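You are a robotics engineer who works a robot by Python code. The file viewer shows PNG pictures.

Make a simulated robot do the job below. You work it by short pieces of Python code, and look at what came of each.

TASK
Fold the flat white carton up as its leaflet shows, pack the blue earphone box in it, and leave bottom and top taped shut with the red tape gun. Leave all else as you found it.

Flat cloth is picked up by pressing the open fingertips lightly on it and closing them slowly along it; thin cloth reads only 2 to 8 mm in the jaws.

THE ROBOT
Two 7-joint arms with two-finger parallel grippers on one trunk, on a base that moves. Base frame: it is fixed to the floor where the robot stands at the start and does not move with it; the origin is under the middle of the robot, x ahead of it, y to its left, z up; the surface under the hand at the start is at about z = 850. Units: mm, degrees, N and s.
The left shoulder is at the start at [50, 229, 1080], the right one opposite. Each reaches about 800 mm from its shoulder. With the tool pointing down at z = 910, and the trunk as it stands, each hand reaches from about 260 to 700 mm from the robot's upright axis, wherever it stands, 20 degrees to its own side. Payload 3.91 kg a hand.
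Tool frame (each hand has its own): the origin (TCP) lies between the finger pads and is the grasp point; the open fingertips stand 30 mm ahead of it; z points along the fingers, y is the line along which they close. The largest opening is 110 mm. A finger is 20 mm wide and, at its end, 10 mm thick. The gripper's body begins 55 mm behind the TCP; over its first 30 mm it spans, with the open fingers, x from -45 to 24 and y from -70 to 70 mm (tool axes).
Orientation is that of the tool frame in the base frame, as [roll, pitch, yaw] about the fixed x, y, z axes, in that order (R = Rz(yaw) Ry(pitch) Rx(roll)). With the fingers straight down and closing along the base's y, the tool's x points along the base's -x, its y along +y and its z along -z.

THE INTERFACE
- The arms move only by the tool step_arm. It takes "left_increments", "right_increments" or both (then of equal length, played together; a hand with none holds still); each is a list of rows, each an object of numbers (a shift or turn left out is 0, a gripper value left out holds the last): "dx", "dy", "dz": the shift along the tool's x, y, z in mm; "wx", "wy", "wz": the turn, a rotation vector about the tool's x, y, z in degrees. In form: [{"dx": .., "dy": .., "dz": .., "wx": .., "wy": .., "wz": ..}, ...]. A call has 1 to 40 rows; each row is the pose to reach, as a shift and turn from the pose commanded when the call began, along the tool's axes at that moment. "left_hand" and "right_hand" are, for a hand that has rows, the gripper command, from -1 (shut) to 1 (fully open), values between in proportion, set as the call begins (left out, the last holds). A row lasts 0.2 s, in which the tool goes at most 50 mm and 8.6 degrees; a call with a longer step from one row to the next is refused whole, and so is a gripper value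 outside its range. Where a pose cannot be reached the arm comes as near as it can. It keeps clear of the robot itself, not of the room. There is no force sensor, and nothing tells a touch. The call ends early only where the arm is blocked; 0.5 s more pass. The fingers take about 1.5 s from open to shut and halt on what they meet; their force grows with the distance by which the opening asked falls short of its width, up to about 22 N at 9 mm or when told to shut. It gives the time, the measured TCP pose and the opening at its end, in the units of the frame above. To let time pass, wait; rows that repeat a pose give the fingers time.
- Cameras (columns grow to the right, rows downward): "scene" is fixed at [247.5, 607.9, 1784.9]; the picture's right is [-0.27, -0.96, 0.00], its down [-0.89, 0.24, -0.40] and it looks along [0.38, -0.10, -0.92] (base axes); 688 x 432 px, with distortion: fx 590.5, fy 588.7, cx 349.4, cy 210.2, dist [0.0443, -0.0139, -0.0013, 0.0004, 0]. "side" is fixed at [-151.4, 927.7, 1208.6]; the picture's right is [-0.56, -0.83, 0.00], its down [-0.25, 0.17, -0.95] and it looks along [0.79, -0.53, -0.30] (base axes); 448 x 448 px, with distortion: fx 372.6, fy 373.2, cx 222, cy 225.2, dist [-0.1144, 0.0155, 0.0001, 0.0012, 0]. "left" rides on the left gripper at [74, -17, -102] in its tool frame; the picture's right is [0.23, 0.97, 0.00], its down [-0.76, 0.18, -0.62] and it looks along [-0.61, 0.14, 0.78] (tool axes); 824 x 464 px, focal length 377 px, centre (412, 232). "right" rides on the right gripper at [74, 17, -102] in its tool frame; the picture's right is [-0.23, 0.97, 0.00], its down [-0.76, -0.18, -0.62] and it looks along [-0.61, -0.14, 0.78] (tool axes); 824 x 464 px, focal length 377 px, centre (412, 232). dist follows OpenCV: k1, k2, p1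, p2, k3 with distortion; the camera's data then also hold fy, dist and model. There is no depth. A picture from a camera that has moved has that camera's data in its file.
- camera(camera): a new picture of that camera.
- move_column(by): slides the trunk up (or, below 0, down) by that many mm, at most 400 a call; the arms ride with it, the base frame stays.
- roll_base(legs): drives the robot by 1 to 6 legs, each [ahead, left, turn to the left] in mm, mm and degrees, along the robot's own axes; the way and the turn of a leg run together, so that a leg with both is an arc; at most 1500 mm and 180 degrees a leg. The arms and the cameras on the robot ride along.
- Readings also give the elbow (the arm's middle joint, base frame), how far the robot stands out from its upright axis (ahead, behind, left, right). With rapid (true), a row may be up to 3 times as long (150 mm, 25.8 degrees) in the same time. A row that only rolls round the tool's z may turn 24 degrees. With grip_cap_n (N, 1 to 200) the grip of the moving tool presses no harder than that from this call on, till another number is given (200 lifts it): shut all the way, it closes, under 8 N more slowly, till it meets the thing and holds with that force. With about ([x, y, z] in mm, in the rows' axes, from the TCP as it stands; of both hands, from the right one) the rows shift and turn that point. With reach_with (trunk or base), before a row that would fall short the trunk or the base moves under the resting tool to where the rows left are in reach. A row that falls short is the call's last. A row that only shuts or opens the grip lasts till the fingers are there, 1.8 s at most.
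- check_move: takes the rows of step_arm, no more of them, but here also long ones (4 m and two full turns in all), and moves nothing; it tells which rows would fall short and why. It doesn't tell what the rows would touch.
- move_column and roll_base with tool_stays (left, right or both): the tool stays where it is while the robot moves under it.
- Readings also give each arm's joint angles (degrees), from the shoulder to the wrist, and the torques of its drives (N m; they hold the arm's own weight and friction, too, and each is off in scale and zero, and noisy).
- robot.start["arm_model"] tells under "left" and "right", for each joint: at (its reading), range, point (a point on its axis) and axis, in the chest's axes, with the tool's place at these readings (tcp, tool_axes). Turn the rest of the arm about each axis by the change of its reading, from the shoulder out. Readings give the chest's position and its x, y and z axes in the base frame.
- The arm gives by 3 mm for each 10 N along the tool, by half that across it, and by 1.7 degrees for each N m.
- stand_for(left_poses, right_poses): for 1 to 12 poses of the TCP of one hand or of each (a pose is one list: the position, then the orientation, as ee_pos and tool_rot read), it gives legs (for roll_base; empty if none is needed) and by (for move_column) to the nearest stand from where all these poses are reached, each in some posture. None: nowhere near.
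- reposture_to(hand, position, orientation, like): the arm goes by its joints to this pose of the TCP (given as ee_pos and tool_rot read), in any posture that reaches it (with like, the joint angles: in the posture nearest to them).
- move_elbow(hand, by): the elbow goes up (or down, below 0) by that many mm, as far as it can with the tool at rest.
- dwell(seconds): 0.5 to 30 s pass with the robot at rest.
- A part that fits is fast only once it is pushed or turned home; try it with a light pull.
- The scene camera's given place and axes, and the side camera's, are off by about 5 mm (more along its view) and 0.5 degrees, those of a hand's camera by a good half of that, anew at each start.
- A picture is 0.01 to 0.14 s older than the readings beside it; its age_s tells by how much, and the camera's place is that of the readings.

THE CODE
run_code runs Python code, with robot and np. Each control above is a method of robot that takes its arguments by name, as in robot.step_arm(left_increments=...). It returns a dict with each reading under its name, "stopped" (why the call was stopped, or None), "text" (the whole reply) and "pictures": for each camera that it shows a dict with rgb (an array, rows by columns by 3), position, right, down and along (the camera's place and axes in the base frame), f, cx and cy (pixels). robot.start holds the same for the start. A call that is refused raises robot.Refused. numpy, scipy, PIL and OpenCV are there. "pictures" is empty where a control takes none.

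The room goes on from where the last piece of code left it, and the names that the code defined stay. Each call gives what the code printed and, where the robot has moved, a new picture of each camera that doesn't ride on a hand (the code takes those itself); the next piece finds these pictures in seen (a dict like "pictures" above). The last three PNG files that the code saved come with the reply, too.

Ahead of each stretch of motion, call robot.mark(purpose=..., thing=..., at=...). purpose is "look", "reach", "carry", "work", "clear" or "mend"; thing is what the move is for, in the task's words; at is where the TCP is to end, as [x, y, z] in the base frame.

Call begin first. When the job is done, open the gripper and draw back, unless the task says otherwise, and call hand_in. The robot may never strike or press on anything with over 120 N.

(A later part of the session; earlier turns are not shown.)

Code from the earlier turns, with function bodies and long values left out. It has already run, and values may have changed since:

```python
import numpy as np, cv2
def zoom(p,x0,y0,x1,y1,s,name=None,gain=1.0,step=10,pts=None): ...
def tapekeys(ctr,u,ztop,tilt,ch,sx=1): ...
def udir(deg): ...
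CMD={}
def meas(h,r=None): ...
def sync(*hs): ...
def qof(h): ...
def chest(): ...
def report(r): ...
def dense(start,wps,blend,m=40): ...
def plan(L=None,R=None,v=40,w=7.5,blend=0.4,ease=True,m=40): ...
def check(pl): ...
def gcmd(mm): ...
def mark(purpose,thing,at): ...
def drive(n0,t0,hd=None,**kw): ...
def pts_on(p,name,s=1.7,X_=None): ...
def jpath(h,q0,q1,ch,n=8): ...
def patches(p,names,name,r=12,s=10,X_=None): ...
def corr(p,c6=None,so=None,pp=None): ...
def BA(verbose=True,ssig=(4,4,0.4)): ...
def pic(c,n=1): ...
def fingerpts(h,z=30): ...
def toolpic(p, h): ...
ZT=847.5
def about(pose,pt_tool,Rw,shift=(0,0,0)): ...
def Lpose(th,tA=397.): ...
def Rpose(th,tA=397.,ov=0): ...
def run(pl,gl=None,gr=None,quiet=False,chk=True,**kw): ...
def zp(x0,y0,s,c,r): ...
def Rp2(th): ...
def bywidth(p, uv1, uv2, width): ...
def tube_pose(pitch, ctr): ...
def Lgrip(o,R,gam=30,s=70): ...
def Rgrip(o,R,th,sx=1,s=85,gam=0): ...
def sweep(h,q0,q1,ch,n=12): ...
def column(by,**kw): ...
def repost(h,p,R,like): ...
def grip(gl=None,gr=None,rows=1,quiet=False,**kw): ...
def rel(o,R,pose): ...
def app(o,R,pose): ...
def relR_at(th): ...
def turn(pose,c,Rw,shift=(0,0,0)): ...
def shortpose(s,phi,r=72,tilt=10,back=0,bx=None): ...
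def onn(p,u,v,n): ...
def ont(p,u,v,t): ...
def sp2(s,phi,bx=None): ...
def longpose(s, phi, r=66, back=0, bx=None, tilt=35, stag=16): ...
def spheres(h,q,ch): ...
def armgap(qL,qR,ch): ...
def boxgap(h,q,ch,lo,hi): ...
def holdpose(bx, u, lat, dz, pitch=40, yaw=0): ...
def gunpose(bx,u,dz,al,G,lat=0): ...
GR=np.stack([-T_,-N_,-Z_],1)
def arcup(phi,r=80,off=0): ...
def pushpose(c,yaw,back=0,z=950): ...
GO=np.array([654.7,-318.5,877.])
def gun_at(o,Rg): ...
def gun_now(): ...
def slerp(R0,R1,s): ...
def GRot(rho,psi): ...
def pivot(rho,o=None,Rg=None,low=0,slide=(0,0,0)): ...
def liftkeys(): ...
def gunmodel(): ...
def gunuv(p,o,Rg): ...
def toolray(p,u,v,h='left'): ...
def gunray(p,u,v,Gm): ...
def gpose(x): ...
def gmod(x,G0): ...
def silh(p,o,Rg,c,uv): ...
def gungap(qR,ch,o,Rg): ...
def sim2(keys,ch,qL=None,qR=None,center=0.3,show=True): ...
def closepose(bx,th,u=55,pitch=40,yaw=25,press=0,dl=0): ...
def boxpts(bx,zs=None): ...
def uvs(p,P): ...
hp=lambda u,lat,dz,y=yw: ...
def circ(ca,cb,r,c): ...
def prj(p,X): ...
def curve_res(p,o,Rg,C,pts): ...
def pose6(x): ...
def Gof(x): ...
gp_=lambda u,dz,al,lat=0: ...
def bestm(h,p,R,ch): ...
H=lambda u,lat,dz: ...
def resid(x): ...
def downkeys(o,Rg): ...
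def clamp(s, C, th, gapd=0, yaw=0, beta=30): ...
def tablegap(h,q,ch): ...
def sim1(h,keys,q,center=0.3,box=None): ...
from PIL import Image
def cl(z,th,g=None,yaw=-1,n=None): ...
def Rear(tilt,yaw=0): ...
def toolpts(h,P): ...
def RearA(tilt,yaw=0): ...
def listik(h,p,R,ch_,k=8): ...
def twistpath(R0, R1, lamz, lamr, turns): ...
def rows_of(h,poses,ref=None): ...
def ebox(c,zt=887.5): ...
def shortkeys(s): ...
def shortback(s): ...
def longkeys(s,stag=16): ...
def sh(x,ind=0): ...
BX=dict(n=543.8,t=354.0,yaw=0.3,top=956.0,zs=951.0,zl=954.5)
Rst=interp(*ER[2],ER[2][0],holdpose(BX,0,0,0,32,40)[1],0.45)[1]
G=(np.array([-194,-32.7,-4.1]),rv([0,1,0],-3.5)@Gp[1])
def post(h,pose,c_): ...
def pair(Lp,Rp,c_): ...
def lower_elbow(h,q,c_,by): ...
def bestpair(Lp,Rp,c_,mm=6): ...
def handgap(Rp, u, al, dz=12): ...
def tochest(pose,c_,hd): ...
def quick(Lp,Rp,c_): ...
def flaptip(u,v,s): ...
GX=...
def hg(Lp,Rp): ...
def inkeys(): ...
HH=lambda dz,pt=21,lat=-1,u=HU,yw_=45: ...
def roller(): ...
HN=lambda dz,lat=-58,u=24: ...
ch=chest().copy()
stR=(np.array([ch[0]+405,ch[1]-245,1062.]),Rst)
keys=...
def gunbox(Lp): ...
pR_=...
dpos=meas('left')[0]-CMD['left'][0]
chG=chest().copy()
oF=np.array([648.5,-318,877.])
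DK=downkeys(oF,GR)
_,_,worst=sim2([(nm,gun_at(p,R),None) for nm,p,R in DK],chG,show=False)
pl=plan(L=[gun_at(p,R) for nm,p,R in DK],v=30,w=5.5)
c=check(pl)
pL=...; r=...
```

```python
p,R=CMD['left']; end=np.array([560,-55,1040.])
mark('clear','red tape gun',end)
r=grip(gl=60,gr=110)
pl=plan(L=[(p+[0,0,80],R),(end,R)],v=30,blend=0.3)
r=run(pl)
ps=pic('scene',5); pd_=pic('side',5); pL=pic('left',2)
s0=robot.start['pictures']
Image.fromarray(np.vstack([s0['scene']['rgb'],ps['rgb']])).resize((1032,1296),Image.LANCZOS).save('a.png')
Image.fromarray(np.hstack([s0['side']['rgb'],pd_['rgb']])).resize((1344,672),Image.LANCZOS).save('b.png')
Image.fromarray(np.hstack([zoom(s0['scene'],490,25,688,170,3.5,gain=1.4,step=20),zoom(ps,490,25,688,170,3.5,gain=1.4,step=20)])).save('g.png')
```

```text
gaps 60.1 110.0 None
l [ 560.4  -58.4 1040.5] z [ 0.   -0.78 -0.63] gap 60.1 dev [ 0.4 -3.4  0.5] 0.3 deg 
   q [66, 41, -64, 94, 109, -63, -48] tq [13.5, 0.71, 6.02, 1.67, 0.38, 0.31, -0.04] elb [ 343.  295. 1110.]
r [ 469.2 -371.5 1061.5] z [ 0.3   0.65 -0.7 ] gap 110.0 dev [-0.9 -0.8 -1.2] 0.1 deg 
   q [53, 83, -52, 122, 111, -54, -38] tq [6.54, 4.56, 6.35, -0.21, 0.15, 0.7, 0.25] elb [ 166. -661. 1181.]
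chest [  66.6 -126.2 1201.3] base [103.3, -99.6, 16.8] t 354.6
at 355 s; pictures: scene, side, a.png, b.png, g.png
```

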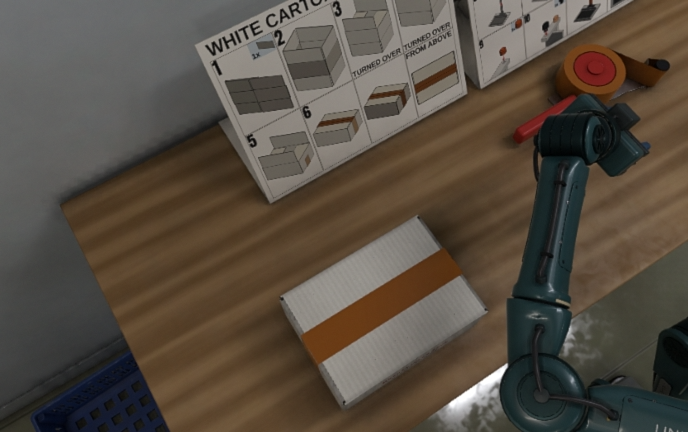

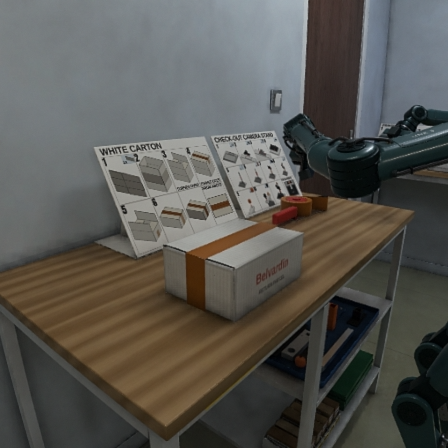

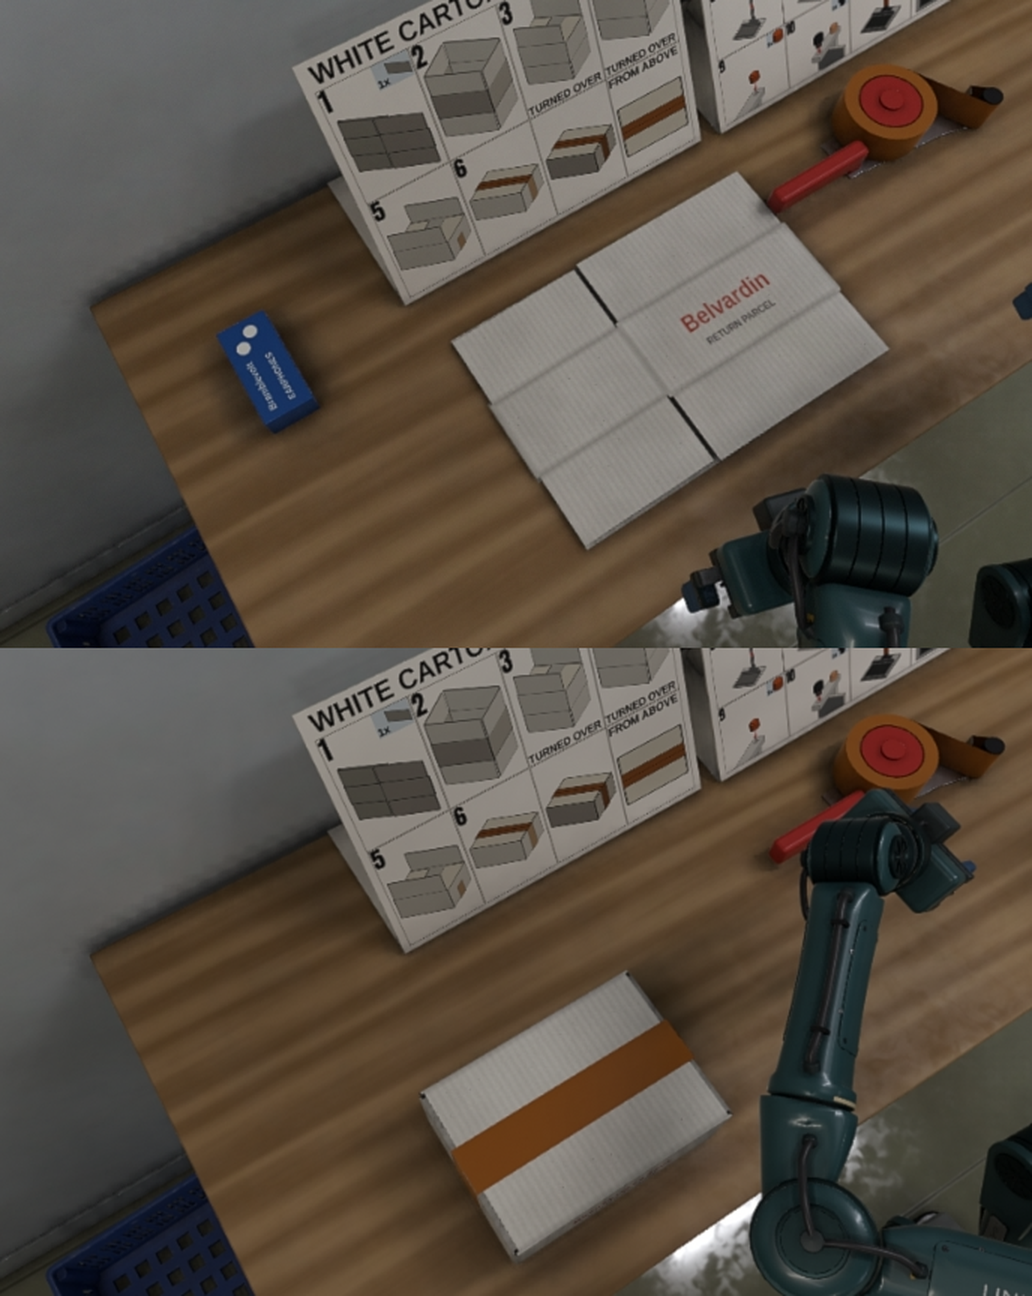

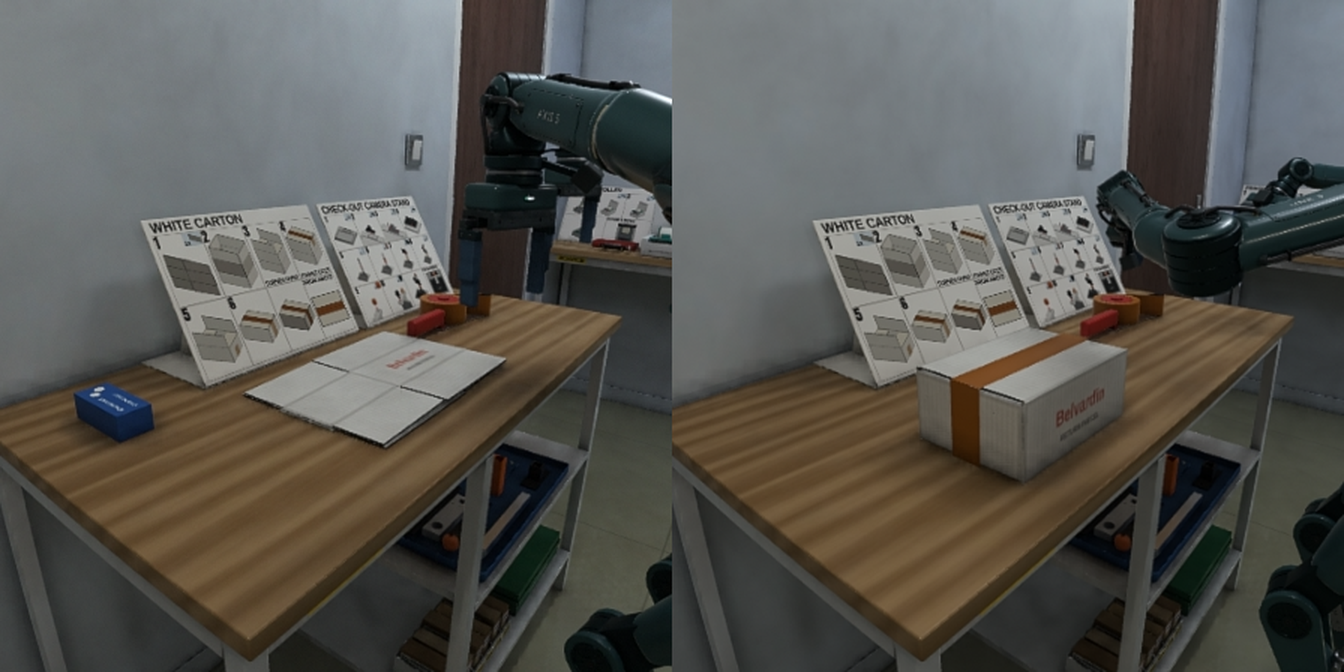

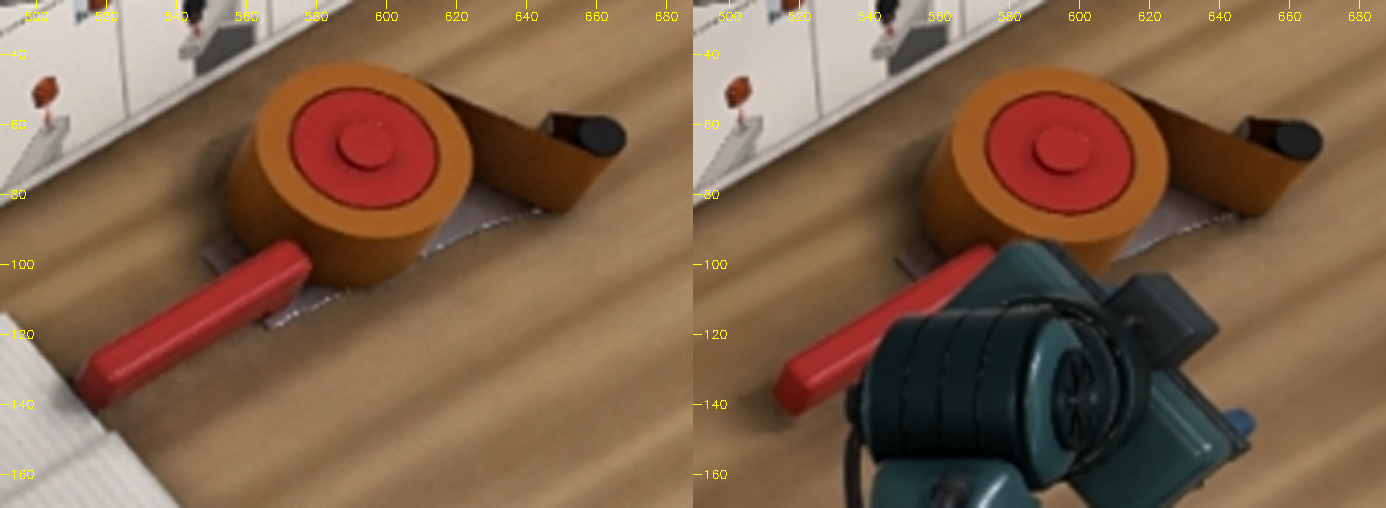

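```python
r=grip(gl=110)
```

```text
gaps 109.9 110.0 None
at 356 s; pictures: scene, side
```

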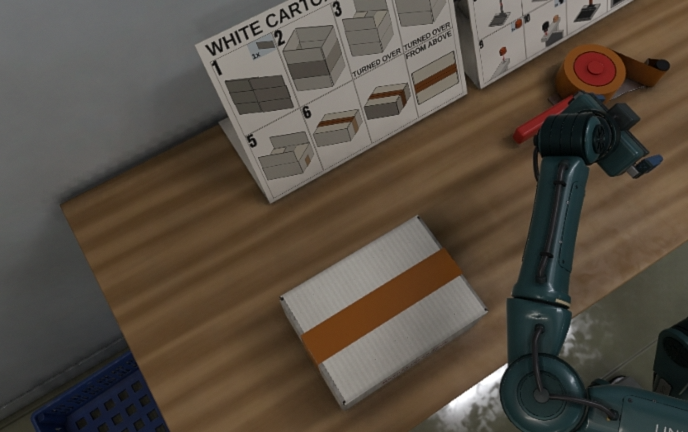

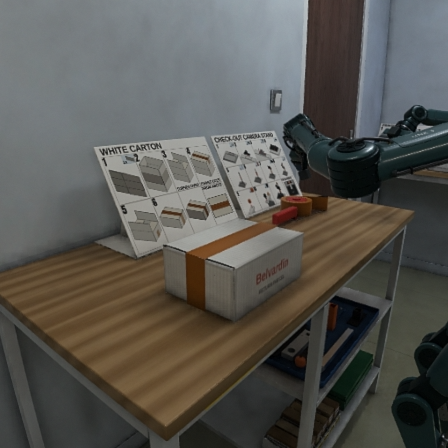

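Request:
hand_in()

```text
Handed in.
```

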